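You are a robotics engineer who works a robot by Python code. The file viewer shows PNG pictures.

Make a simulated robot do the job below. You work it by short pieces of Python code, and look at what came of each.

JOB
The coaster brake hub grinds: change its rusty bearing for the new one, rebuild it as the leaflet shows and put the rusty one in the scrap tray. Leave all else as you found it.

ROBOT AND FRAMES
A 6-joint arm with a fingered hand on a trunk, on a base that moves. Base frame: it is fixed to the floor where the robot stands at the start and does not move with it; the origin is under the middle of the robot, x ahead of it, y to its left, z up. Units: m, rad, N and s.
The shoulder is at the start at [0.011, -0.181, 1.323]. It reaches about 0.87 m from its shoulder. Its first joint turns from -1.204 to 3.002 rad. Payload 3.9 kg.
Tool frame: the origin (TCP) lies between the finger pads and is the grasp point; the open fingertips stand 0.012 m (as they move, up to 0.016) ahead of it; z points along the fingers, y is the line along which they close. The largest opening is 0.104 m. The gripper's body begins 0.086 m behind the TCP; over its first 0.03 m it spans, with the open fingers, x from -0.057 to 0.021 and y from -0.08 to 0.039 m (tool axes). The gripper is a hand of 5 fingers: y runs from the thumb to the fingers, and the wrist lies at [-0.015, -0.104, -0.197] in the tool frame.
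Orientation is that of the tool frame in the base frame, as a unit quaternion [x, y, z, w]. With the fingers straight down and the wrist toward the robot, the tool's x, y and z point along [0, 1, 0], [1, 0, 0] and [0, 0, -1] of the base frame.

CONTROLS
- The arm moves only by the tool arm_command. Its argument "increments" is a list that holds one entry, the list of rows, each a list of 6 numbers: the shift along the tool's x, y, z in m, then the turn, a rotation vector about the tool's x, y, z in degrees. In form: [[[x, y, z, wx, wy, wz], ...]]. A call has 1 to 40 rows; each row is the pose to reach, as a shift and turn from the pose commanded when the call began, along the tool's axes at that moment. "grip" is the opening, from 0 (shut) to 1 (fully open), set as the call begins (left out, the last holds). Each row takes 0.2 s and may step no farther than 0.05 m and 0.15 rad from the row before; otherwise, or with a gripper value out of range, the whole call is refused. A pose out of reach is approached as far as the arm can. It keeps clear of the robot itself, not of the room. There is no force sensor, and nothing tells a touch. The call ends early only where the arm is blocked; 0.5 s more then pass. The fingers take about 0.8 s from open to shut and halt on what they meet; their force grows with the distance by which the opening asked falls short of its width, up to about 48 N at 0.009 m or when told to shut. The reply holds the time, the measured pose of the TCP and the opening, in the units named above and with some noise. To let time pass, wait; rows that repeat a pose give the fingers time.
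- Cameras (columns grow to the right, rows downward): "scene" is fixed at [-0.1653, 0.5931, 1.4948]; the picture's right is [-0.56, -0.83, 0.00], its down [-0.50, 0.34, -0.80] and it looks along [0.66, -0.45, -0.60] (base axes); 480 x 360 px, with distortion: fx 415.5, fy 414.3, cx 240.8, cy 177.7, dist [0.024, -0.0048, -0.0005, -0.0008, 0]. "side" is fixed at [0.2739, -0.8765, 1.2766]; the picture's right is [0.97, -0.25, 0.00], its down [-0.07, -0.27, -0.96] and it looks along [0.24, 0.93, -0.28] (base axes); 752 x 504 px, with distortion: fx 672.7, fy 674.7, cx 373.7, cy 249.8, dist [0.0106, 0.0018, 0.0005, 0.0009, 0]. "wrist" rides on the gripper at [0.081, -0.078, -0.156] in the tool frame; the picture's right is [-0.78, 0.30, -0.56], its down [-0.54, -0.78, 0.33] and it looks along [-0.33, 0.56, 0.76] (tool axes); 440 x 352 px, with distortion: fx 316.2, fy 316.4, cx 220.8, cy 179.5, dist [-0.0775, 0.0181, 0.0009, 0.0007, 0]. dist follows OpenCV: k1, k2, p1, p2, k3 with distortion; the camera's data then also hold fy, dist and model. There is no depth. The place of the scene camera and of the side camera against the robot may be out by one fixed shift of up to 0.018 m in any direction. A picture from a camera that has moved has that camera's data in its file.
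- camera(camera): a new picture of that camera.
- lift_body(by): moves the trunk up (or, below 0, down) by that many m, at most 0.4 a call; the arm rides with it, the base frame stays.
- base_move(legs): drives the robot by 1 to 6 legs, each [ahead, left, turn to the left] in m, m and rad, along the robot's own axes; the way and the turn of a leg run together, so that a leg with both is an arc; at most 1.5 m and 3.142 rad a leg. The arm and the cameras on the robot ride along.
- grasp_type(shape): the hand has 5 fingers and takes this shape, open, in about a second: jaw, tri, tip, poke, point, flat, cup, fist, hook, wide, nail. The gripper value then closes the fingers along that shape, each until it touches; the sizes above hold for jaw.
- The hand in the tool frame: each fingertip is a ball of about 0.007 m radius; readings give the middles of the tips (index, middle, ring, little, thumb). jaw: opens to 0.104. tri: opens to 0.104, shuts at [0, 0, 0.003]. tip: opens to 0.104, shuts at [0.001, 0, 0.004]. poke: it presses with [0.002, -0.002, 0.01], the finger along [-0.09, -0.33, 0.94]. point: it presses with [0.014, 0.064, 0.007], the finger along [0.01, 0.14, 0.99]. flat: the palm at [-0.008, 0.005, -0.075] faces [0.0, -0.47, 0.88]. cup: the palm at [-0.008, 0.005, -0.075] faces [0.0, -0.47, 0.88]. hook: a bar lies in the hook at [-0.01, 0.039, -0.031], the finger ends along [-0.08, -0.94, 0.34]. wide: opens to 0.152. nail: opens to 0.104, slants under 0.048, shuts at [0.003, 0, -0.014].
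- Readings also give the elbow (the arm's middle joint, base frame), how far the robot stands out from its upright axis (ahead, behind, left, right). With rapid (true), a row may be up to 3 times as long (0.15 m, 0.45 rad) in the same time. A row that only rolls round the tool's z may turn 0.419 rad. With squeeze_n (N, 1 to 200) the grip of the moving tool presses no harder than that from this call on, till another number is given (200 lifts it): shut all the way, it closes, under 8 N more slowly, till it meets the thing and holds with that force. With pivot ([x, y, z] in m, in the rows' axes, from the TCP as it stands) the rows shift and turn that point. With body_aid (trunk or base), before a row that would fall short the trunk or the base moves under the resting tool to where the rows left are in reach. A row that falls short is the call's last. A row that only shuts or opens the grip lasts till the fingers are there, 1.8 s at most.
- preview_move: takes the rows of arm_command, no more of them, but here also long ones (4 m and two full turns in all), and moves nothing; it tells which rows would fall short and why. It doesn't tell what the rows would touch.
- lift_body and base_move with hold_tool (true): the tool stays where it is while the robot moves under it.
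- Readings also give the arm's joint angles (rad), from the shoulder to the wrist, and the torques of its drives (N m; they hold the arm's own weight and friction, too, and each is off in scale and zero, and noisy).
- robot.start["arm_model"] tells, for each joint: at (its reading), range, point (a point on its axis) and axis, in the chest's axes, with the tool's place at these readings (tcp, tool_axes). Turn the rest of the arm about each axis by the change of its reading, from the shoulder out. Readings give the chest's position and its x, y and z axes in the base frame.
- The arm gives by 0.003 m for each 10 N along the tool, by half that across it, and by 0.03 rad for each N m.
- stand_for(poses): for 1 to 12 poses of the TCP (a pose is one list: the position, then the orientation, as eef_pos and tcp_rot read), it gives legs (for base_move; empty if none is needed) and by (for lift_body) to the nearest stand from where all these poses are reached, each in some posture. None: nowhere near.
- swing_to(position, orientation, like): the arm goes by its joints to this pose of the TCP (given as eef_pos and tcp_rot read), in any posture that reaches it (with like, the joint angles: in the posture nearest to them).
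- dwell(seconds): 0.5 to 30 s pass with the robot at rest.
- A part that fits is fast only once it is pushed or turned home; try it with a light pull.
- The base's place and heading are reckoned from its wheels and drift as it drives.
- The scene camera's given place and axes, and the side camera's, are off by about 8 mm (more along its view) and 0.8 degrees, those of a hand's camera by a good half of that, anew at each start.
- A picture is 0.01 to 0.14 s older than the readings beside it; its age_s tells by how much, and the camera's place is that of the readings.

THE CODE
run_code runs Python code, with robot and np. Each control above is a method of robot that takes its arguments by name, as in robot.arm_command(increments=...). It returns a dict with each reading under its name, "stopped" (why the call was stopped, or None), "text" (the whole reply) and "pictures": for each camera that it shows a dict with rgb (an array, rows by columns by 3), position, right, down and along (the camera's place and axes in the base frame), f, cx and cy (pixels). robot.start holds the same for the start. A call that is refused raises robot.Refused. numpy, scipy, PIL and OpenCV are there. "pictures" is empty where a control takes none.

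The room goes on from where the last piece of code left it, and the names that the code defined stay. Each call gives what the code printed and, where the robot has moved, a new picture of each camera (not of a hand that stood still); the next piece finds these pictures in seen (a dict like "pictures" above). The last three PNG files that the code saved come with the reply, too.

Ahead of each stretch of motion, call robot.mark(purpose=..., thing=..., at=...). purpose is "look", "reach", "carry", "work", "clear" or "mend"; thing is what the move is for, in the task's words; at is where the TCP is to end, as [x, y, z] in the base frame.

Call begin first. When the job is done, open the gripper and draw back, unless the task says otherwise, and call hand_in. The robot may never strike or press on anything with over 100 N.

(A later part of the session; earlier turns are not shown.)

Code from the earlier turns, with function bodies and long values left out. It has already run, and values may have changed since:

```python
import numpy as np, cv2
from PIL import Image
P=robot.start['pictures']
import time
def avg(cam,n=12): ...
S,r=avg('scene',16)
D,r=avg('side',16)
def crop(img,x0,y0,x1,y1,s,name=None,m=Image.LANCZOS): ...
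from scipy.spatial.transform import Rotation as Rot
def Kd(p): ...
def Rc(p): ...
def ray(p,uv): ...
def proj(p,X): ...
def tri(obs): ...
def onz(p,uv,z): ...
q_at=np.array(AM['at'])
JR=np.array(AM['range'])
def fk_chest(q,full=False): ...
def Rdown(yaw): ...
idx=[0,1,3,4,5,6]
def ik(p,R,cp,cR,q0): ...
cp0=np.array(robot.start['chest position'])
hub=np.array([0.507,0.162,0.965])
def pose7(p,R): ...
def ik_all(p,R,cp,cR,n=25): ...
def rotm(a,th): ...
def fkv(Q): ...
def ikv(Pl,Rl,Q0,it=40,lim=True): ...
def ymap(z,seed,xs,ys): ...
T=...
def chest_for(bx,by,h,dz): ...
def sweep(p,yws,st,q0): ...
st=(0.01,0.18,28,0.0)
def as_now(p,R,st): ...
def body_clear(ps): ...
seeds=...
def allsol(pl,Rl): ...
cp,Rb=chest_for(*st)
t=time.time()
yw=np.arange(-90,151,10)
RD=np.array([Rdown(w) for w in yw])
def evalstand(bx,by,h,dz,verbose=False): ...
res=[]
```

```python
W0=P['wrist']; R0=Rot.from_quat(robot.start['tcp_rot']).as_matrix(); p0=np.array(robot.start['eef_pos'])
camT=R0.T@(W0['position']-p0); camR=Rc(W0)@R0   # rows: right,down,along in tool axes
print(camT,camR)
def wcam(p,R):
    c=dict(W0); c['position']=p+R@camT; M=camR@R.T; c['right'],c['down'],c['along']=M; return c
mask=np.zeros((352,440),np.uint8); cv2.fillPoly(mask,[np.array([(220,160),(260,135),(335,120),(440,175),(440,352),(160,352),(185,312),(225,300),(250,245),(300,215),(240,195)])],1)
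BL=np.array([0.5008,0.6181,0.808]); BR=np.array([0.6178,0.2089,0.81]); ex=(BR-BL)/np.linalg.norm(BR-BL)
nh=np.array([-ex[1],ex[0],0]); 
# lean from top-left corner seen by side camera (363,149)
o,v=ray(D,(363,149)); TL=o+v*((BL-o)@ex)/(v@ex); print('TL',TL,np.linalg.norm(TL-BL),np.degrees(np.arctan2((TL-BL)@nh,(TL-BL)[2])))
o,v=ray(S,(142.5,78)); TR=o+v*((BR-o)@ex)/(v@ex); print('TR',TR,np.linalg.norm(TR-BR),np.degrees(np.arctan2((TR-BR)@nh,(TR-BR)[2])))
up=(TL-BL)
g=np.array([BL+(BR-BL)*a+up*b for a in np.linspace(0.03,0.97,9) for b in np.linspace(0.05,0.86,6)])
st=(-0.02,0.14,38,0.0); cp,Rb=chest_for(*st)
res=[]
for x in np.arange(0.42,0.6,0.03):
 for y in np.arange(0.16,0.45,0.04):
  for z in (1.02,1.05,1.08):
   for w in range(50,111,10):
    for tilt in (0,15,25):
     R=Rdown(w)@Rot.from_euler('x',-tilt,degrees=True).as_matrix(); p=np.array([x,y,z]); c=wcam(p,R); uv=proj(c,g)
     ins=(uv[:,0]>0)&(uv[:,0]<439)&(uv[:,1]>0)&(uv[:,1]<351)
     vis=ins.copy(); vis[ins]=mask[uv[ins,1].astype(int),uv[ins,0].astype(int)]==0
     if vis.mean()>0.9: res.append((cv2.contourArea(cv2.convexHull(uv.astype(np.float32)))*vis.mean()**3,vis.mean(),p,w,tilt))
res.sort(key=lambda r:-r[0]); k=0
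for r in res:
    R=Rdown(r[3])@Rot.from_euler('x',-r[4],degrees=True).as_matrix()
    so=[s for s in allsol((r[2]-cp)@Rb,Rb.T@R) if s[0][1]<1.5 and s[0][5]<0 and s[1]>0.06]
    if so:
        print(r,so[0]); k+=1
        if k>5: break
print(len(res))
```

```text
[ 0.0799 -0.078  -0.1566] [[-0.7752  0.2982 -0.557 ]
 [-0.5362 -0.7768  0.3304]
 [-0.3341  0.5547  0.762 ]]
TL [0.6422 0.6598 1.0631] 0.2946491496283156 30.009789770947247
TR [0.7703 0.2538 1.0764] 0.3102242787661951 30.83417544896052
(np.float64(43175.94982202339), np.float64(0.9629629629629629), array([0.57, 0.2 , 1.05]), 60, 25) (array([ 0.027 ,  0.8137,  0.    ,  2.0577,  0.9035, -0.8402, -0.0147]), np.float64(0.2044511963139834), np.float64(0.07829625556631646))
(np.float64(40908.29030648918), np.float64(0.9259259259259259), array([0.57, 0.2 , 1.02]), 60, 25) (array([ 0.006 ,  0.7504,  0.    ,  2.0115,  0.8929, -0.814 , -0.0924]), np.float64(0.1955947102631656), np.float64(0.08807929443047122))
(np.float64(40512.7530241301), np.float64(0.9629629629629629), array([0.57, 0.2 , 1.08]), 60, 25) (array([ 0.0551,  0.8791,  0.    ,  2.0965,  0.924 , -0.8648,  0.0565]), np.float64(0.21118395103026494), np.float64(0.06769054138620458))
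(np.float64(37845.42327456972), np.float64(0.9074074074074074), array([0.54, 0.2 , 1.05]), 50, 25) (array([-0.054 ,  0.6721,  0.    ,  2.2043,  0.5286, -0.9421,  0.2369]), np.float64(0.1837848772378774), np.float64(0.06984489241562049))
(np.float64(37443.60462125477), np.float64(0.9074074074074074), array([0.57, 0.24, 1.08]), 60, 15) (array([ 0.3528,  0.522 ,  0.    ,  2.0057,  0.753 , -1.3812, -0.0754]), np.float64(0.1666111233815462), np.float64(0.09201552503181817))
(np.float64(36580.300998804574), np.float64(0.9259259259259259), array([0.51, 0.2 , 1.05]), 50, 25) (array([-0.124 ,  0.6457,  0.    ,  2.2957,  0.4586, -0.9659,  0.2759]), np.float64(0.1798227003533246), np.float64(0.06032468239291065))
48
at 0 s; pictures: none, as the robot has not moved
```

```python
nL=np.cross(BR-BL,up); nL/=np.linalg.norm(nL); nL*=np.sign(nL[2]); print(nL)
handpts=np.array([[x,y,z] for x in(-0.058,0.024) for y in(-0.068,0.074) for z in(0.011,-0.06)]+[[0.11,-0.08,-0.16],[0.0,0.04,-0.13]])
def search(a0,a1):
    g=np.array([BL+(BR-BL)*a+up*b for a in np.linspace(a0,a1,6) for b in np.linspace(0.08,0.84,6)])
    res=[]
    for x in np.arange(0.44,0.64,0.03):
     for y in np.arange(0.16,0.52,0.04):
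      for z in (0.96,0.99,1.02,1.05,1.08):
       for w in range(50,111,15):
        for tilt in (0,15,30):
         R=Rdown(w)@Rot.from_euler('x',-tilt,degrees=True).as_matrix(); p=np.array([x,y,z])
         H=p+handpts@R.T
         if ((H-BL)@nL).min()<0.04 or (np.hypot(x-0.507,y-0.162)<0.12 and z<1.02): continue
         c=wcam(p,R); uv=proj(c,g)
         ins=(uv[:,0]>0)&(uv[:,0]<439)&(uv[:,1]>0)&(uv[:,1]<351)
         vis=ins.copy(); vis[ins]=mask[uv[ins,1].astype(int),uv[ins,0].astype(int)]==0
         if vis.mean()>0.85: res.append((round(cv2.contourArea(cv2.convexHull(uv.astype(np.float32)))*vis.mean()**3),round(vis.mean(),2),p,w,tilt))
    res.sort(key=lambda r:-r[0]); k=0
    for r in res:
        R=Rdown(r[3])@Rot.from_euler('x',-r[4],degrees=True).as_matrix()
        so=[s for s in allsol((r[2]-cp)@Rb,Rb.T@R) if s[0][1]<1.5 and s[0][5]<0 and s[1]>0.06]
        if so:
            print(r,so[0][0].round(2),round(so[0][1],3)); k+=1
            if k>4: break
search(0.03,0.5); print(); search(0.5,0.97)
```

```text
[-0.8332 -0.2358  0.5001]
(29320, np.float64(0.97), array([0.56, 0.44, 1.08]), 50, 0) [ 0.86 -0.2   0.    1.31 -0.06 -1.53 -0.12] 0.106
(28749, np.float64(0.97), array([0.56, 0.4 , 1.08]), 65, 30) [ 0.49  0.05  0.    1.78  0.51 -1.18 -0.37] 0.062
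(27888, np.float64(0.97), array([0.56, 0.4 , 1.08]), 50, 0) [ 0.79 -0.14  0.    1.46 -0.01 -1.61 -0.14] 0.092
(27381, np.float64(0.97), array([0.59, 0.36, 1.05]), 65, 30) [ 0.44  0.21  0.    1.73  0.68 -1.08 -0.4 ] 0.1
(26911, np.float64(0.97), array([0.56, 0.32, 1.05]), 50, 15) [ 0.44  0.07  0.    1.87  0.23 -1.41 -0.13] 0.062

(35257, np.float64(1.0), array([0.62, 0.24, 1.08]), 50, 15) [ 0.45  0.44  0.    1.85  0.58 -1.37 -0.04] 0.157
(32992, np.float64(0.97), array([0.62, 0.2 , 1.05]), 50, 15) [ 0.31  0.6   0.    1.88  0.69 -1.22 -0.  ] 0.179
(32392, np.float64(1.0), array([0.62, 0.16, 1.05]), 50, 15) [ 0.18  0.8   0.    1.92  0.83 -1.09  0.07] 0.205
(32358, np.float64(0.92), array([0.62, 0.2 , 1.02]), 50, 30) [ 0.08  0.64  0.    1.89  0.7  -0.73 -0.01] 0.18
(31078, np.float64(0.94), array([0.59, 0.2 , 1.02]), 50, 30) [-0.01  0.64  0.    1.99  0.61 -0.73  0.07] 0.179
at 0 s; pictures: none, as the robot has not moved
```

```python
pA=np.array([0.555,0.39,1.075]); RA=Rdown(55)
pl=(pA-cp)@Rb; Rl=Rb.T@RA
qA=[s for s in allsol(pl,Rl) if s[0][1]<1.5 and s[0][5]<0][0]; print(qA); qA=qA[0]
for s in np.linspace(0,1,11):
    q=q_at+(qA-q_at)*s; a,b,ps=fk_chest(q,True); print(round(s,1),(cp0+a).round(3),'z-axis',b[:,2].round(2),'elbow',(cp0+ps[3]).round(2))
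pS=cp0+pl; print(pS,Rot.from_matrix(Rl).as_quat())
th=np.radians(38); V=np.array([[np.sin(th),-(1-np.cos(th))],[1-np.cos(th),np.sin(th)]])/th
leg=np.linalg.solve(V,np.array([-0.02-0.0074,0.14-0.0011])); print(leg,th)
for s in np.linspace(0.01,1,8):
    a=th*s; Vs=np.array([[np.sin(a),-(1-np.cos(a))],[1-np.cos(a),np.sin(a)]])/a; c=np.array([0.0074,0.0011])+Vs@leg*s
    cps,Rbs=chest_for(c[0],c[1],np.degrees(a),0); p=cps+Rbs@pl; H=p+handpts@(Rbs@Rl).T
    print(p.round(3),'gap to leaflet plane',((H-BL)@nL).min().round(3))
```

```text
(array([ 0.7641, -0.1081,  0.    ,  1.5073,  0.0733, -1.6451, -0.2163]), np.float64(0.0888027860517815), np.float64(0.14280583935628954))
0.0 [ 0.502 -0.518  1.073] z-axis [ 0.01 -0.01 -1.  ] elbow [ 0.14 -0.46  1.44]
0.1 [ 0.475 -0.56   1.071] z-axis [ 0.03 -0.03 -1.  ] elbow [ 0.09 -0.5   1.4 ]
0.2 [ 0.454 -0.585  1.052] z-axis [ 0.04 -0.04 -1.  ] elbow [ 0.05 -0.51  1.35]
0.3 [ 0.444 -0.591  1.022] z-axis [ 0.05 -0.05 -1.  ] elbow [ 0.03 -0.51  1.28]
0.4 [ 0.448 -0.576  0.989] z-axis [ 0.05 -0.04 -1.  ] elbow [ 0.03 -0.49  1.21]
0.5 [ 0.467 -0.541  0.96 ] z-axis [ 0.04 -0.03 -1.  ] elbow [ 0.05 -0.46  1.15]
0.6 [ 0.498 -0.487  0.943] z-axis [ 0.03 -0.01 -1.  ] elbow [ 0.09 -0.42  1.1 ]
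0.7 [ 0.536 -0.418  0.943] z-axis [ 0.02  0.   -1.  ] elbow [ 0.13 -0.36  1.07]
0.8 [ 0.574 -0.337  0.966] z-axis [ 0.01  0.01 -1.  ] elbow [ 0.18 -0.29  1.06]
0.9 [ 0.602 -0.248  1.01 ] z-axis [ 0.    0.01 -1.  ] elbow [ 0.23 -0.22  1.07]
1.0 [ 0.614 -0.157  1.075] z-axis [-0. -0. -1.] elbow [ 0.26 -0.15  1.11]
[ 0.6142 -0.1568  1.075 ] [0.5948 0.8039 0.     0.    ]
[0.0197 0.1429] 0.6632251157578453
[ 0.616 -0.15   1.075] gap to leaflet plane 0.148
[ 0.629 -0.073  1.075] gap to leaflet plane 0.114
[0.635 0.006 1.075] gap to leaflet plane 0.087
[0.634 0.085 1.075] gap to leaflet plane 0.067
[0.625 0.164 1.075] gap to leaflet plane 0.053
[0.609 0.241 1.075] gap to leaflet plane 0.047
[0.585 0.317 1.075] gap to leaflet plane 0.047
[0.555 0.39  1.075] gap to leaflet plane 0.055
at 0 s; pictures: none, as the robot has not moved
```

```python
state=dict(robot.start)
def upd(r):
    global state
    state=r; return r
def pose(r=None):
    r=r or state; return np.array(r['eef_pos']),Rot.from_quat(r['tcp_rot']).as_matrix()
def yaw_of(R): return np.degrees(np.arctan2(R[1,1],R[0,1]))
def show(r=None):
    r=r or state; p,R=pose(r)
    print('t',r['time_s'],'stop',r['stopped'],'p',p,'yaw %.1f'%yaw_of(R),'tilt',np.degrees(R[:2,2]).round(2),'w',r['gripper_width'],'q',np.round(r['joint angles'],2),'tau',r['joint torques'])
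robot.mark(purpose='look',thing='leaflet',at=[float(x) for x in pA])
try:
    r=upd(robot.swing_to(position=[float(x) for x in pS],orientation=[float(x) for x in Rot.from_matrix(Rl).as_quat()],like=[float(x) for x in qA]))
    print(r['text'])
except robot.Refused as e: print('refused',e)
```

```text
time_s: 6.3
eef_pos: [0.6145, -0.1563, 1.0753]
tcp_rot: [0.596, 0.803, 0.0, 0.001]
gripper_width: 0.1036
shape: jaw
fingertips: [[0.0057, 0.0579, 0.0036], [-0.0105, 0.059, 0.0041], [-0.0281, 0.0581, 0.0007], [-0.043, 0.057, -0.0184], [0.0003, -0.0597, 0.0025]]
joint angles: [0.768, -0.115, 0.0, 1.517, 0.063, -1.653, -0.218]
joint torques: [22.14, -1.03, -0.13, 5.13, -0.48, 0.92, 0.02]
elbow: [0.2578, -0.1433, 1.1088]
trunk travel left (down, up): [-0.425, 0.032]
robot x, y, heading: [0.0074, 0.0011, 0.0]
stands out: [0.693, 0.284, 0.284, 0.284]
chest position: [-0.0274, -0.0025, 1.323]
chest axes: [[1.0, 0.0, -0.005], [0.0, 1.0, 0.0017], [0.005, -0.0017, 1.0]]
at 6 s; pictures: scene, wrist, side
```

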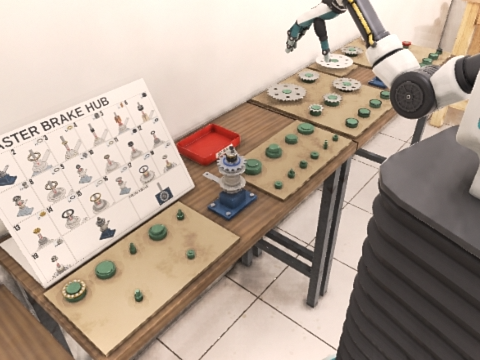

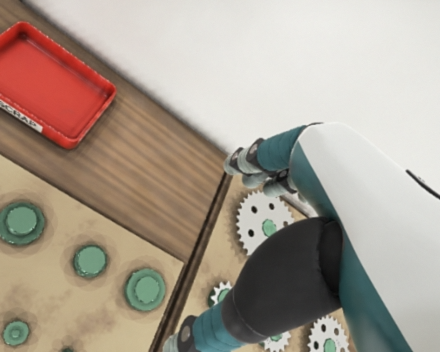

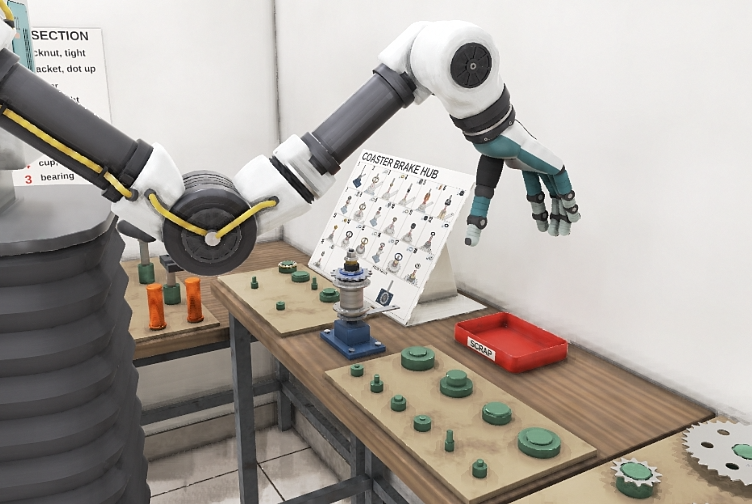

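```python
shots={}
def snap(name,cams=('wrist','side','scene'),n=6):
    d={}
    for c in cams:
        ims=[];pos=[];Rs=[]
        for i in range(n):
            p=robot.camera(camera=c)['pictures'][c]; ims.append(p['rgb'].astype(np.float32)); pos.append(p['position']); Rs.append(Rc(p))
        p=dict(p); m=np.mean(ims,0); p['rgb']=np.clip(m+.5,0,255).astype(np.uint8)
        p['position']=np.mean(pos,0); p['pos_sd']=np.std(pos,0); M=Rot.from_matrix(np.array(Rs)).mean().as_matrix(); p['right'],p['down'],p['along']=M
        d[c]=p
    d['state']={k:v for k,v in state.items() if k not in('pictures','text')}
    shots[name]=d; return d
d=snap('s1'); print(d['wrist']['position'],d['wrist']['pos_sd'])
cmd=[pS.copy(),Rl.copy()]
def rows_for(poses,c=None):
    pc,Rc_=c or cmd
    return [[float(x) for x in np.r_[Rc_.T@(np.array(p)-pc),np.degrees(Rot.from_matrix(Rc_.T@R).as_rotvec())]] for p,R in poses]
def now_of(p,R,st):
    cp,Rb=chest_for(*st); return cp0+Rb.T@(np.array(p)-cp),Rb.T@R
def prev(seq,st):
    return robot.preview_move(increments=[rows_for([now_of(p,Rdown(w),st) for p,w in seq])])['text']
H=hub+[0,0,.08]
print(prev([(H,50),(hub,50),(hub,90),(hub,110),(hub,120),(hub,130),(hub,140)],st))
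print(prev([(H,50),(hub,50),(hub,20),(hub,10),(hub,0),(hub,-10),(hub,-20),(hub,-40)],st))
print(prev([(H,50),(H,16),([0.661,-0.215,0.92],0),([0.661,-0.215,0.83],0),([0.661,-0.215,0.83],16),([0.5675,-0.25,0.88],0),([0.5675,-0.25,0.83],0),([0.55,-0.19,0.83],16),([0.71,0.08,0.84],16)],st))
print(prev([(H,50),([0.525,0.3,0.95],70),([0.525,0.3,0.83],70),([0.525,0.3,0.83],100),([0.405,0.335,0.83],100)],st))
```

```text
[ 0.5162 -0.1016  1.2302] [0. 0. 0.]
would fall short: row 7 (row 7: joint 5 at its end (1 is at the shoulder); short by 0.001 m and 0.07 rad; another posture of the arm reaches the last pose; with body_aid the robot looks for a place from which the rows are in reach)
fingertips at the last pose, as now bent (base frame): [[0.418, -0.251, 0.962], [0.435, -0.247, 0.961], [0.451, -0.243, 0.965], [0.466, -0.242, 0.984], [0.448, -0.365, 0.963]]
every row is in reach
fingertips at the last pose, as now bent (base frame): [[0.454, -0.362, 0.962], [0.438, -0.367, 0.961], [0.421, -0.37, 0.965], [0.406, -0.372, 0.984], [0.424, -0.249, 0.963]]
would fall short: row 3, 4, 5, 6, 7, 8, 9 (row 3: the arm can't take that pose from this posture; short by 0.292 m and 0.192 rad; another posture of the arm reaches the last pose; with body_aid the robot looks for a place from which the rows are in reach)
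fingertips at the last pose, as now bent (base frame): [[0.602, -0.513, 0.837], [0.596, -0.529, 0.836], [0.59, -0.545, 0.84], [0.582, -0.558, 0.859], [0.491, -0.474, 0.838]]
every row is in reach
fingertips at the last pose, as now bent (base frame): [[0.484, -0.054, 0.827], [0.5, -0.061, 0.826], [0.515, -0.069, 0.83], [0.527, -0.078, 0.849], [0.434, -0.16, 0.828]]
at 6 s; pictures: scene, wrist, side
```

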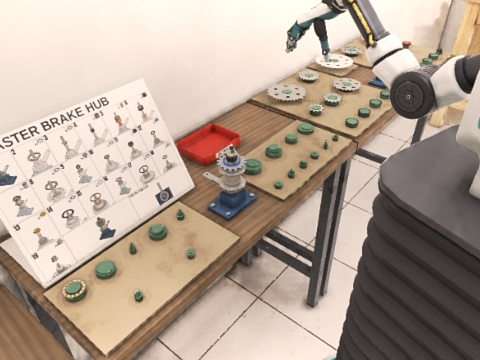

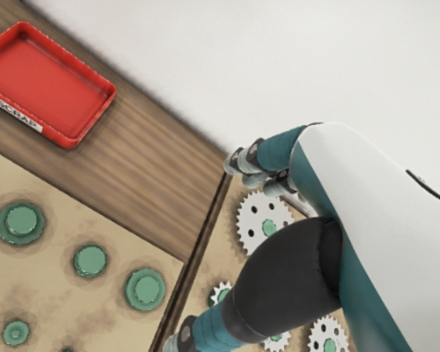

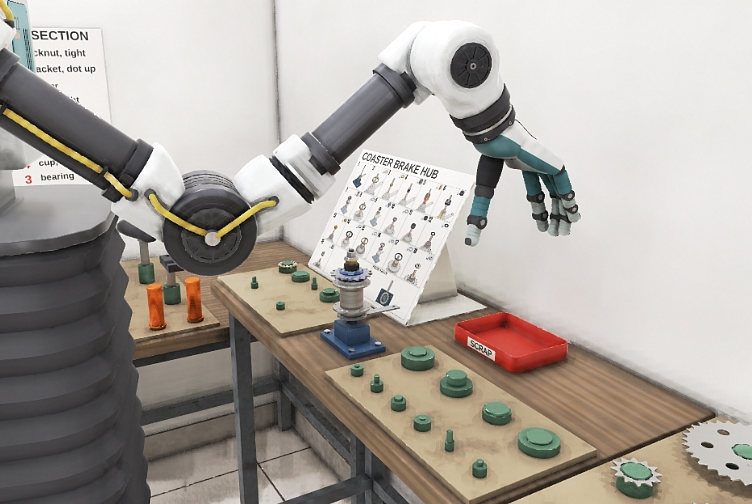

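```python
rests0={'R1':(0.587,0.043),'R2':(0.614,-0.052),'R3':(0.637,-0.133),'R4':(0.661,-0.215),'r1':(0.486,0.032),'r3':(0.519,-0.081),'r4':(0.535,-0.138),'r5':(0.551,-0.194),'r6':(0.5675,-0.25),'tray':(0.745,0.085),'L4':(0.525,0.30),'Ls2':(0.405,0.335)}
yw=np.arange(-60,121,10); RD=np.array([Rdown(w) for w in yw])
def follow(st,verbose=False):
    cp,Rb=chest_for(*st); n=len(yw); Rl=Rb.T@RD; out={}
    q0,_,_,_=ikv(((np.array([0.507,0.162,1.02])-cp)@Rb)[None],(Rb.T@Rdown(50))[None],np.array([[0.2,0.3,0,2,0.4,-1.6,0]]))
    names=list(rests0); N=len(names)*n; Q=np.tile(q0,(N,1)); ok=np.ones(N,bool)
    E=np.repeat(np.array([list(rests0[k])+[0.9] for k in names]),n,0); Y=np.tile(yw,len(names))
    for s in list(np.linspace(0.15,1,7))+[1.5,2]:
        Pw=np.array([0.507,0.162,1.02])*(1-min(s,1))+E*min(s,1)-np.array([0,0,0.075])*max(s-1,0)
        Rw=Rot.from_euler('z',(50+(Y-50)*min(s,1))[:,None],degrees=True).as_matrix()@Rdown(0)
        Q,en,sv,ps=ikv((Pw-cp)@Rb,Rb.T@Rw,Q,it=6)
        ok&=(en<1e-3)&(sv>0.03)&(Q[:,5]<-0.3)&(body_clear(ps)>0.0)&(np.minimum(Q-JR[:,0],JR[:,1]-Q)[:,idx].min(1)>0.05)
    ok=ok.reshape(len(names),n)
    if verbose:
        for k,o in zip(names,ok): print('%6s'%k,''.join('#' if v else '.' for v in o), (int(yw[o][0]),int(yw[o][-1])) if o.any() else None)
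    return dict(zip(names,[int(v) for v in ok.sum(1)]))
for s_ in [(-0.02,0.14,38,0.0),(-0.02,0.10,33,0.0),(-0.02,0.12,28,0.0),(0.0,0.12,28,0.0),(-0.02,0.16,25,0.0),(-0.03,0.08,38,0.0)]:
    print(s_); follow(s_,True)
    print(prev([(H,50),(hub,50),(hub,90),(hub,110),(hub,120),(hub,130)],s_).split('\n')[0][:120])
    print(prev([(H,50),(hub,50),(hub,20),(hub,10),(hub,0),(hub,-10),(hub,-20),(hub,-40)],s_).split('\n')[0][:120])
```

```text
(-0.02, 0.14, 38, 0.0)
    R1 ################### (-60, 120)
    R2 #########....###... (-60, 90)
    R3 ###................ (-60, -40)
    R4 ................... None
    r1 ##########......### (-60, 120)
    r3 ###................ (-60, -40)
    r4 ................... None
    r5 ................... None
    r6 ................... None
  tray .....####.......... (-10, 20)
    L4 .........########## (30, 120)
   Ls2 ................### (100, 120)
every row is in reach
every row is in reach
(-0.02, 0.1, 33, 0.0)
    R1 ##################. (-60, 110)
    R2 ################... (-60, 90)
    R3 ##############..... (-60, 70)
    R4 ###########........ (-60, 40)
    r1 ################### (-60, 120)
    r3 #########....###### (-60, 120)
    r4 ######........##### (-60, 120)
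    r5 ####...........##.. (-60, 100)
    r6 ##................. (-60, -50)
  tray ................... None
    L4 ............######. (60, 110)
   Ls2 ..................# (120, 120)
would fall short: row 6 (row 6: joint 5 at its end (1 is at the shoulder); short by 0.001 m and 0.07 rad; another postur
would fall short: row 5, 6, 7, 8 (row 5: the arm would meet the robot's body; short by 0.0 m and 0.07 rad; another postu
(-0.02, 0.12, 28, 0.0)
    R1 #################.. (-60, 100)
    R2 ###############.... (-60, 80)
    R3 #############...... (-60, 60)
    R4 ##########......... (-60, 30)
    r1 ################### (-60, 120)
    r3 ################### (-60, 120)
    r4 #########..######## (-60, 120)
    r5 ######......####... (-60, 90)
    r6 ####........#...... (-60, 60)
  tray ................... None
    L4 ............######. (60, 110)
   Ls2 ................... None
would fall short: row 6 (row 6: joint 5 at its end (1 is at the shoulder); short by 0.002 m and 0.175 rad; another postu
would fall short: row 4, 5, 6, 7, 8 (row 4: the arm would meet the robot's body; short by 0.0 m and 0.087 rad; another p
(0.0, 0.12, 28, 0.0)
    R1 ##################. (-60, 110)
    R2 ################... (-60, 90)
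    R3 ##############..... (-60, 70)
    R4 ###########........ (-60, 40)
    r1 ..################# (-40, 120)
    r3 ################### (-60, 120)
    r4 #######......###### (-60, 120)
    r5 #####.........###.. (-60, 100)
    r6 ###................ (-60, -40)
  tray ................... None
    L4 .............###### (70, 120)
   Ls2 ................... None
would fall short: row 6 (row 6: joint 5 at its end (1 is at the shoulder); short by 0.002 m and 0.192 rad; another postu
would fall short: row 4, 5, 6, 7, 8 (row 4: the arm would meet the robot's body; short by 0.0 m and 0.209 rad; another p
(-0.02, 0.16, 25, 0.0)
    R1 #################.. (-60, 100)
    R2 ##############..... (-60, 70)
    R3 ###########........ (-60, 40)
    R4 ########........... (-60, 10)
    r1 ################### (-60, 120)
    r3 ################### (-60, 120)
    r4 #################.. (-60, 100)
    r5 #######...####..... (-60, 70)
    r6 #####.....##....... (-60, 50)
  tray ................... None
    L4 ............######. (60, 110)
   Ls2 ................... None
would fall short: row 6 (row 6: joint 5 at its end (1 is at the shoulder); short by 0.003 m and 0.209 rad; another postu
would fall short: row 5, 6, 7, 8 (row 5: the arm would meet the robot's body; short by 0.0 m and 0.105 rad; another post
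(-0.03, 0.08, 38, 0.0)
    R1 ##################. (-60, 110)
    R2 ################... (-60, 90)
    R3 ##############..... (-60, 70)
    R4 #######............ (-60, 0)
    r1 ################### (-60, 120)
    r3 #######........#### (-60, 120)
    r4 ####.............## (-60, 120)
    r5 ##................. (-60, -50)
    r6 ................... None
  tray ................... None
    L4 ..........########. (40, 110)
   Ls2 .................## (110, 120)
every row is in reach
every row is in reach
at 6 s; pictures: scene, wrist, side
```

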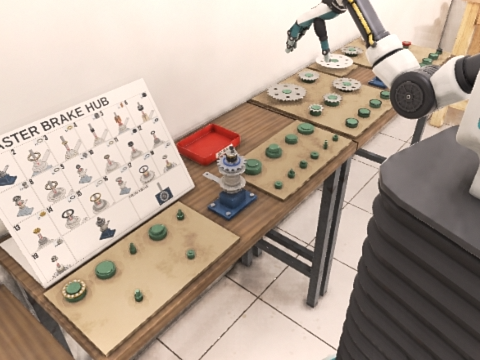

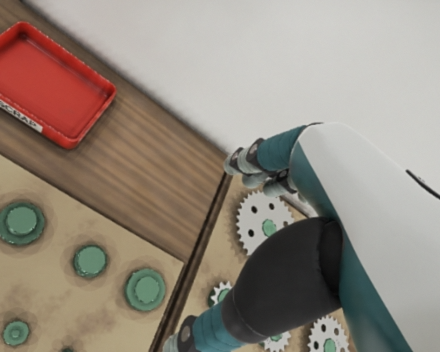

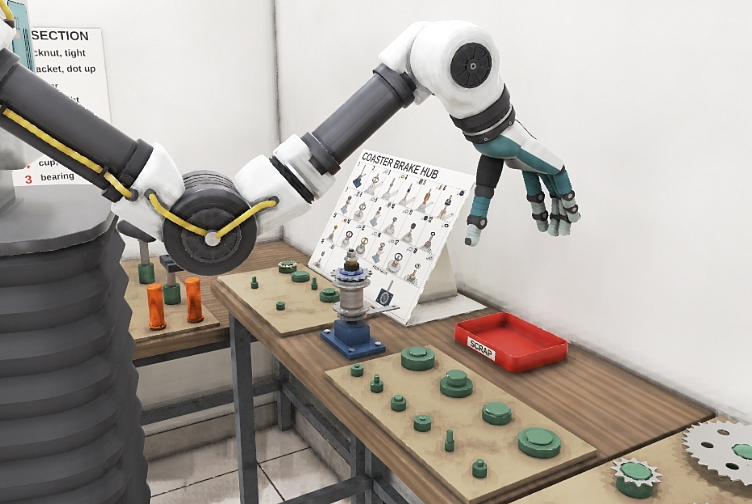

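```python
def hubrange(st,z,thr):
    cp,Rb=chest_for(*st); out=[]
    q0,en,_,_=ikv(((np.array([0.507,0.162,z])-cp)@Rb)[None],(Rb.T@Rdown(50))[None],np.array([[0.2,0.3,0,2,0.4,-1.6,0]]))
    if en[0]>1e-3: return 50,50
    Q=np.tile(q0,(2,1)); alive=np.ones(2,bool); lim=np.array([50,50])
    for k in range(1,14):
        Y=np.array([50-10*k,50+10*k]); Rw=Rot.from_euler('z',Y[:,None],degrees=True).as_matrix()@Rdown(0)
        Q,en,sv,ps=ikv(np.tile((np.array([0.507,0.162,z])-cp)@Rb,(2,1)),Rb.T@Rw,Q,it=4)
        alive&=(en<1e-3)&(sv>0.03)&(body_clear(ps)>thr)&(np.minimum(Q-JR[:,0],JR[:,1]-Q)[:,idx].min(1)>0.03)
        lim[alive]=Y[alive]
        if not alive.any(): break
    return int(lim[0]),int(lim[1])
for s_,w in [((-0.02,0.10,33,0.0),4),((-0.02,0.12,28,0.0),15),((0.0,0.12,28,0.0),22),((-0.02,0.16,25,0.0),6)]:
    cp_,Rb_=chest_for(*s_); Q,en,sv,ps=ikv(((hub-cp_)@Rb_)[None],(Rb_.T@Rdown(w))[None],np.array([[0.2,0.3,0,2,0.4,-1.6,0]])); print(body_clear(ps))
res=[]; t=time.time()
for by in (0.04,0.08,0.12,0.16,0.2):
  for nd in (-0.06,-0.03,0.0,0.03):
    bx=(nd-0.275*by)/0.961
    for h in (22,28,34,40):
      for dz in (0,-0.04,-0.08,-0.12):
        s_=(round(bx,3),by,h,dz); a=hubrange(s_,0.965,0.055); b=hubrange(s_,1.04,0.055)
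        if a[1]-a[0]<90 or b[1]-b[0]<40: continue
        c=follow(s_); sc=min(a[1]-a[0],130)/10+sum(min(c[k],m) for k,m in dict(R3=8,R4=8,r3=11,r4=11,r5=11,r6=10,L4=3).items())
        res.append((sc,s_,a,b,list(c.values())))
res.sort(key=lambda r:-r[0]); print(time.time()-t)
for r in res[:12]: print(r)
```

```text
[-0.0169]
[-0.016]
[-0.017]
[-0.016]
31.06259775161743
(73.0, (-0.085, 0.08, 22, -0.12), (-10, 100), (-10, 70), [15, 14, 12, 8, 17, 17, 17, 15, 13, 0, 4, 0])
(71.0, (-0.074, 0.04, 34, 0), (50, 140), (40, 110), [15, 14, 12, 8, 19, 19, 17, 15, 13, 0, 7, 4])
(71.0, (-0.097, 0.12, 22, -0.12), (-60, 90), (-50, 70), [15, 13, 10, 4, 17, 17, 16, 14, 12, 0, 7, 3])
(70.0, (-0.085, 0.08, 28, -0.12), (10, 100), (-40, 60), [16, 15, 12, 10, 17, 17, 17, 11, 9, 0, 9, 4])
(69.0, (-0.097, 0.12, 28, -0.12), (-60, 90), (-40, 70), [16, 14, 11, 7, 17, 17, 13, 9, 7, 0, 14, 5])
(68.0, (-0.085, 0.08, 34, 0), (30, 130), (20, 110), [15, 13, 10, 4, 19, 18, 16, 14, 12, 0, 9, 5])
(67.0, (-0.108, 0.16, 22, -0.12), (-60, 90), (-50, 70), [14, 12, 8, 0, 17, 16, 14, 12, 10, 0, 11, 5])
(67.0, (-0.108, 0.16, 28, -0.08), (-60, 100), (-50, 90), [14, 12, 8, 0, 18, 16, 14, 12, 10, 0, 14, 5])
(67.0, (-0.088, 0.2, 22, -0.12), (-60, 90), (-40, 60), [15, 12, 9, 0, 17, 17, 14, 12, 10, 0, 14, 1])
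(63.0, (-0.085, 0.08, 34, -0.04), (30, 120), (-50, 100), [16, 14, 12, 8, 19, 19, 12, 8, 5, 0, 11, 5])
(63.0, (-0.077, 0.16, 28, 0), (20, 120), (10, 100), [14, 12, 8, 0, 19, 16, 14, 12, 9, 0, 14, 4])
(62.0, (-0.097, 0.12, 34, 0), (10, 120), (-60, 110), [14, 12, 8, 0, 19, 16, 14, 12, 7, 0, 11, 5])
at 6 s; pictures: none, as the robot has not moved
```

```python
res=[]; t=time.time()
for by in (0.04,0.07,0.1,0.13):
  for nd in (-0.06,-0.04,-0.02,0.0):
    bx=(nd-0.275*by)/0.961
    for h in (24,28,32,36):
      for dz in (0,-0.03,-0.06,-0.09):
        s_=(round(bx,3),by,h,dz); a=hubrange(s_,0.965,-0.005); b=hubrange(s_,1.04,-0.005)
        if a[1]-a[0]<110 or b[1]-b[0]<60: continue
        c=follow(s_); sc=min(a[1]-a[0],140)/10+sum(min(c[k],m) for k,m in dict(R3=11,R4=10,r3=13,r4=13,r5=13,r6=12,L4=3,Ls2=3).items())
        res.append((sc,s_,a,b,list(c.values())))
res.sort(key=lambda r:-r[0]); print(time.time()-t)
for r in res[:10]: print(r)
for r in res[:2]: follow(r[1],True)
```

```text
41.39388585090637
(92.0, (-0.074, 0.04, 28, -0.06), (-70, 120), (-50, 90), [16, 14, 12, 10, 15, 18, 18, 16, 14, 0, 5, 3])
(92.0, (-0.082, 0.07, 28, -0.09), (-60, 100), (-50, 80), [16, 14, 12, 10, 18, 18, 18, 16, 12, 0, 7, 4])
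(91.0, (-0.074, 0.04, 28, -0.09), (-60, 110), (-50, 80), [16, 15, 13, 11, 16, 18, 18, 17, 15, 0, 6, 2])
(91.0, (-0.074, 0.04, 32, -0.03), (-70, 120), (-50, 100), [16, 14, 12, 9, 19, 19, 18, 16, 13, 0, 8, 5])
(90.0, (-0.082, 0.07, 28, -0.06), (-70, 110), (-50, 90), [15, 14, 12, 8, 18, 18, 17, 15, 13, 0, 8, 4])
(90.0, (-0.062, 0.07, 28, -0.03), (-70, 110), (-60, 90), [16, 14, 12, 8, 16, 19, 18, 16, 13, 0, 7, 3])
(90.0, (-0.062, 0.07, 28, -0.06), (-60, 110), (-50, 80), [16, 15, 13, 10, 16, 18, 18, 16, 10, 0, 7, 3])
(90.0, (-0.07, 0.1, 24, -0.09), (-60, 100), (-50, 70), [16, 14, 12, 9, 17, 18, 17, 15, 13, 0, 6, 2])
(89.0, (-0.074, 0.04, 28, -0.03), (-80, 140), (-60, 100), [15, 14, 12, 8, 15, 19, 17, 15, 13, 0, 4, 2])
(89.0, (-0.074, 0.04, 32, 0), (-80, 140), (-60, 110), [15, 13, 11, 7, 19, 19, 17, 15, 13, 0, 6, 4])
    R1 ################... (-60, 90)
    R2 ##############..... (-60, 70)
    R3 ############....... (-60, 50)
    R4 ##########......... (-60, 30)
    r1 #...##############. (-60, 110)
    r3 ##################. (-60, 110)
    r4 ##################. (-60, 110)
    r5 ################... (-60, 90)
    r6 ##############..... (-60, 70)
  tray ................... None
    L4 .........#####..... (30, 70)
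   Ls2 ................### (100, 120)
    R1 ################... (-60, 90)
    R2 ##############..... (-60, 70)
    R3 ############....... (-60, 50)
    R4 ##########......... (-60, 30)
    r1 ##################. (-60, 110)
    r3 ##################. (-60, 110)
    r4 ##################. (-60, 110)
    r5 ################... (-60, 90)
    r6 #######..#####..... (-60, 70)
  tray ................... None
    L4 ........#######.... (20, 80)
   Ls2 ...............#### (90, 120)
at 6 s; pictures: none, as the robot has not moved
```

```python
st=(-0.065,0.055,30,-0.04)
def leg_to(x,y,h):
    x0,y0,h0=state['robot x, y, heading']; th=np.radians(h)-h0
    V=np.array([[np.sin(th),-(1-np.cos(th))],[1-np.cos(th),np.sin(th)]])/th if abs(th)>1e-6 else np.eye(2)
    R2=np.array([[np.cos(h0),-np.sin(h0)],[np.sin(h0),np.cos(h0)]])
    v=np.linalg.solve(V,R2.T@np.array([x-x0,y-y0])); return [float(v[0]),float(v[1]),float(th)]
lg=leg_to(*st[:3]); print(lg)
robot.mark(purpose='reach',thing='axle nut of the hub',at=[0.54,0.218,1.035])
r=upd(robot.base_move(legs=[lg])); print(r['text'])
d=snap('s2')
r=upd(robot.lift_body(by=-0.04)); print(r['text'])
d=snap('s3')
crop(shots['s2']['wrist']['rgb'],0,0,440,352,3,'a.png');crop(d['wrist']['rgb'],0,0,440,352,3,'b.png')
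```

```text
[-0.05662733284358204, 0.07161719611446281, 0.5235987755982988]
time_s: 8.7
eef_pos: [0.5382, 0.2216, 1.0747]
tcp_rot: [0.37, 0.929, 0.001, 0.0]
gripper_width: 0.1036
shape: jaw
fingertips: [[0.0057, 0.0579, 0.0036], [-0.0105, 0.059, 0.0041], [-0.0281, 0.0581, 0.0007], [-0.043, 0.057, -0.0184], [0.0003, -0.0597, 0.0025]]
joint angles: [0.768, -0.113, 0.0, 1.518, 0.063, -1.655, -0.218]
joint torques: [21.27, -0.49, -0.18, 5.05, -0.34, 1.05, 0.01]
elbow: [0.226, 0.0566, 1.1102]
trunk travel left (down, up): [-0.425, 0.032]
robot x, y, heading: [-0.0738, 0.0534, 0.52]
stands out: [0.692, 0.312, 0.284, 0.296]
chest position: [-0.0943, 0.04, 1.3218]
chest axes: [[0.8695, 0.4939, -0.0049], [-0.4939, 0.8695, 0.0014], [0.0049, 0.0012, 1.0]]
time_s: 9.9
eef_pos: [0.5381, 0.2216, 1.0356]
tcp_rot: [0.37, 0.929, 0.001, 0.0]
gripper_width: 0.1036
shape: jaw
fingertips: [[0.0057, 0.0579, 0.0036], [-0.0105, 0.059, 0.0041], [-0.0281, 0.0581, 0.0007], [-0.043, 0.057, -0.0184], [0.0003, -0.0597, 0.0025]]
joint angles: [0.775, -0.115, 0.0, 1.536, 0.061, -1.667, -0.218]
joint torques: [20.93, -0.8, -0.1, 5.02, -0.36, 1.08, -0.01]
elbow: [0.2263, 0.0614, 1.0635]
trunk travel left (down, up): [-0.385, 0.072]
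robot x, y, heading: [-0.0738, 0.0534, 0.52]
stands out: [0.692, 0.312, 0.284, 0.296]
chest position: [-0.0926, 0.0416, 1.2811]
chest axes: [[0.8694, 0.4938, -0.0167], [-0.4939, 0.8695, 0.0016], [0.0153, 0.0068, 0.9999]]
at 10 s; pictures: scene, wrist, side, a.png, b.png
```

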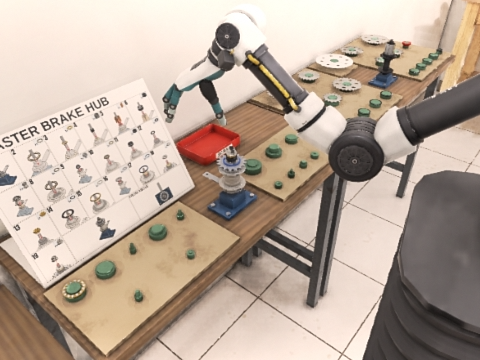

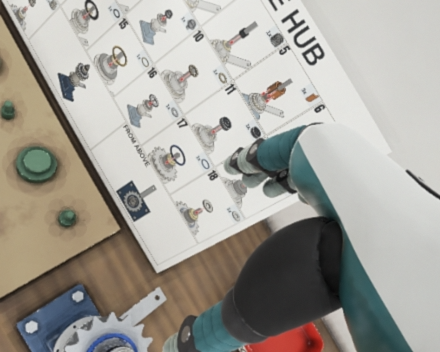

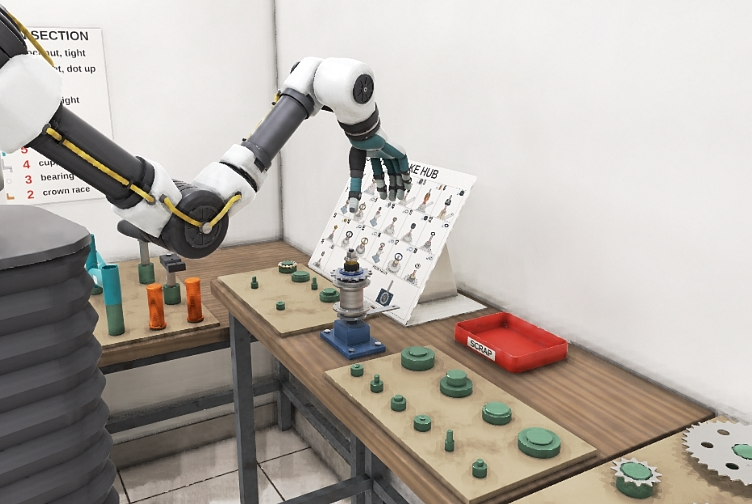

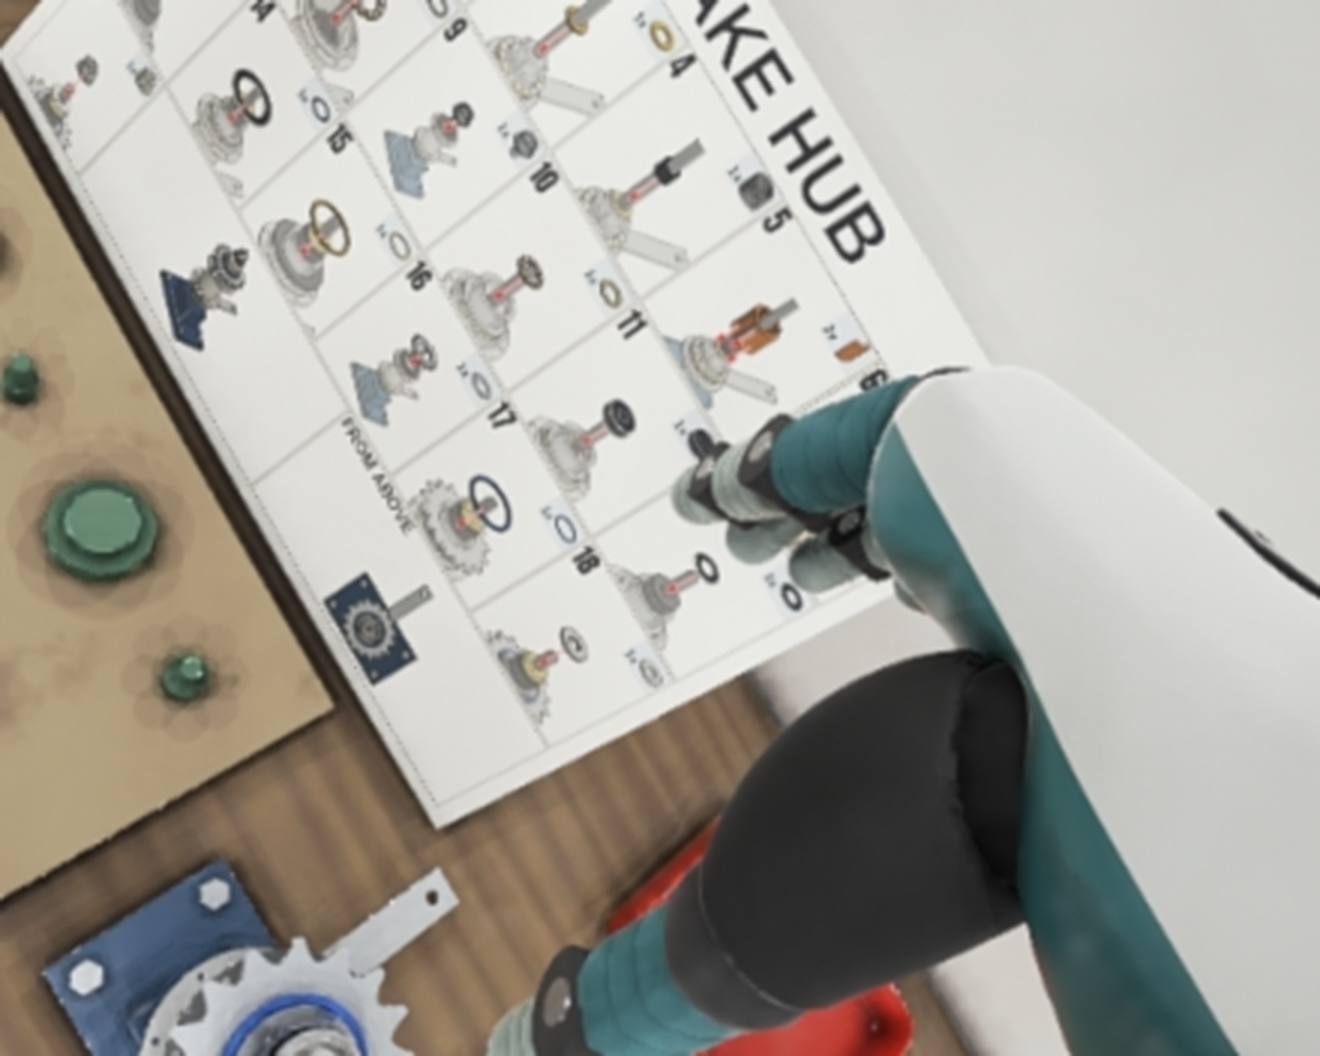

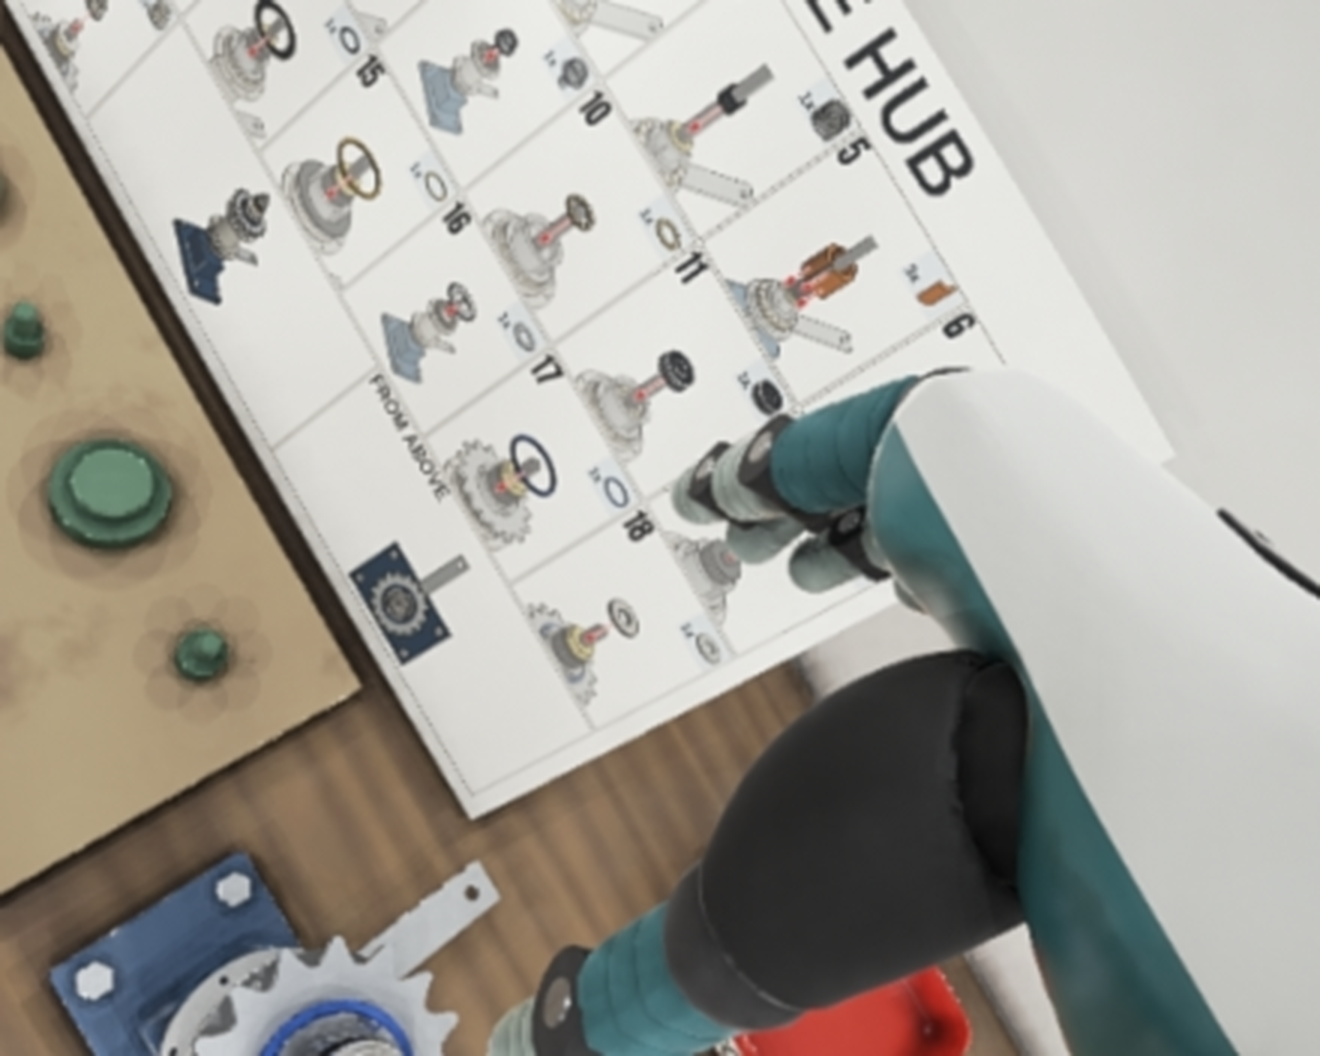

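```python
def rect(p,a0,a1,b0,b1,mm=0.3):
    L=np.linalg.norm(BR-BL); Hh=np.linalg.norm(up)
    w=int((a1-a0)*L*1000/mm); h=int((b1-b0)*Hh*1000/mm)
    A,B=np.meshgrid(np.linspace(a0,a1,w),np.linspace(b1,b0,h))
    X=BL+A[...,None]*(BR-BL)+B[...,None]*up
    K,dd=Kd(p); Xc=(X-p['position'])@Rc(p).T; x=Xc[...,0]/Xc[...,2]; y=Xc[...,1]/Xc[...,2]; r2=x*x+y*y; f=1+dd[0]*r2+dd[1]*r2*r2
    u=K[0,0]*(x*f+2*dd[2]*x*y+dd[3]*(r2+2*x*x))+K[0,2]; v=K[1,1]*(y*f+dd[2]*(r2+2*y*y)+2*dd[3]*x*y)+K[1,2]
    return cv2.remap(p['rgb'],u.astype(np.float32),v.astype(np.float32),cv2.INTER_CUBIC)
def sharp(im,s=4,a=0.8): return np.clip(im.astype(np.float32)*(1+a)-a*cv2.GaussianBlur(im,(0,0),s),0,255).astype(np.uint8)
Image.fromarray(sharp(rect(shots['s2']['wrist'],-0.03,1.03,0,0.95,0.28))).save('a.png')
Image.fromarray(sharp(rect(S,-0.03,1.03,0,0.95,0.3),6)).save('b.png')
```

```text
at 10 s; pictures: a.png, b.png
```

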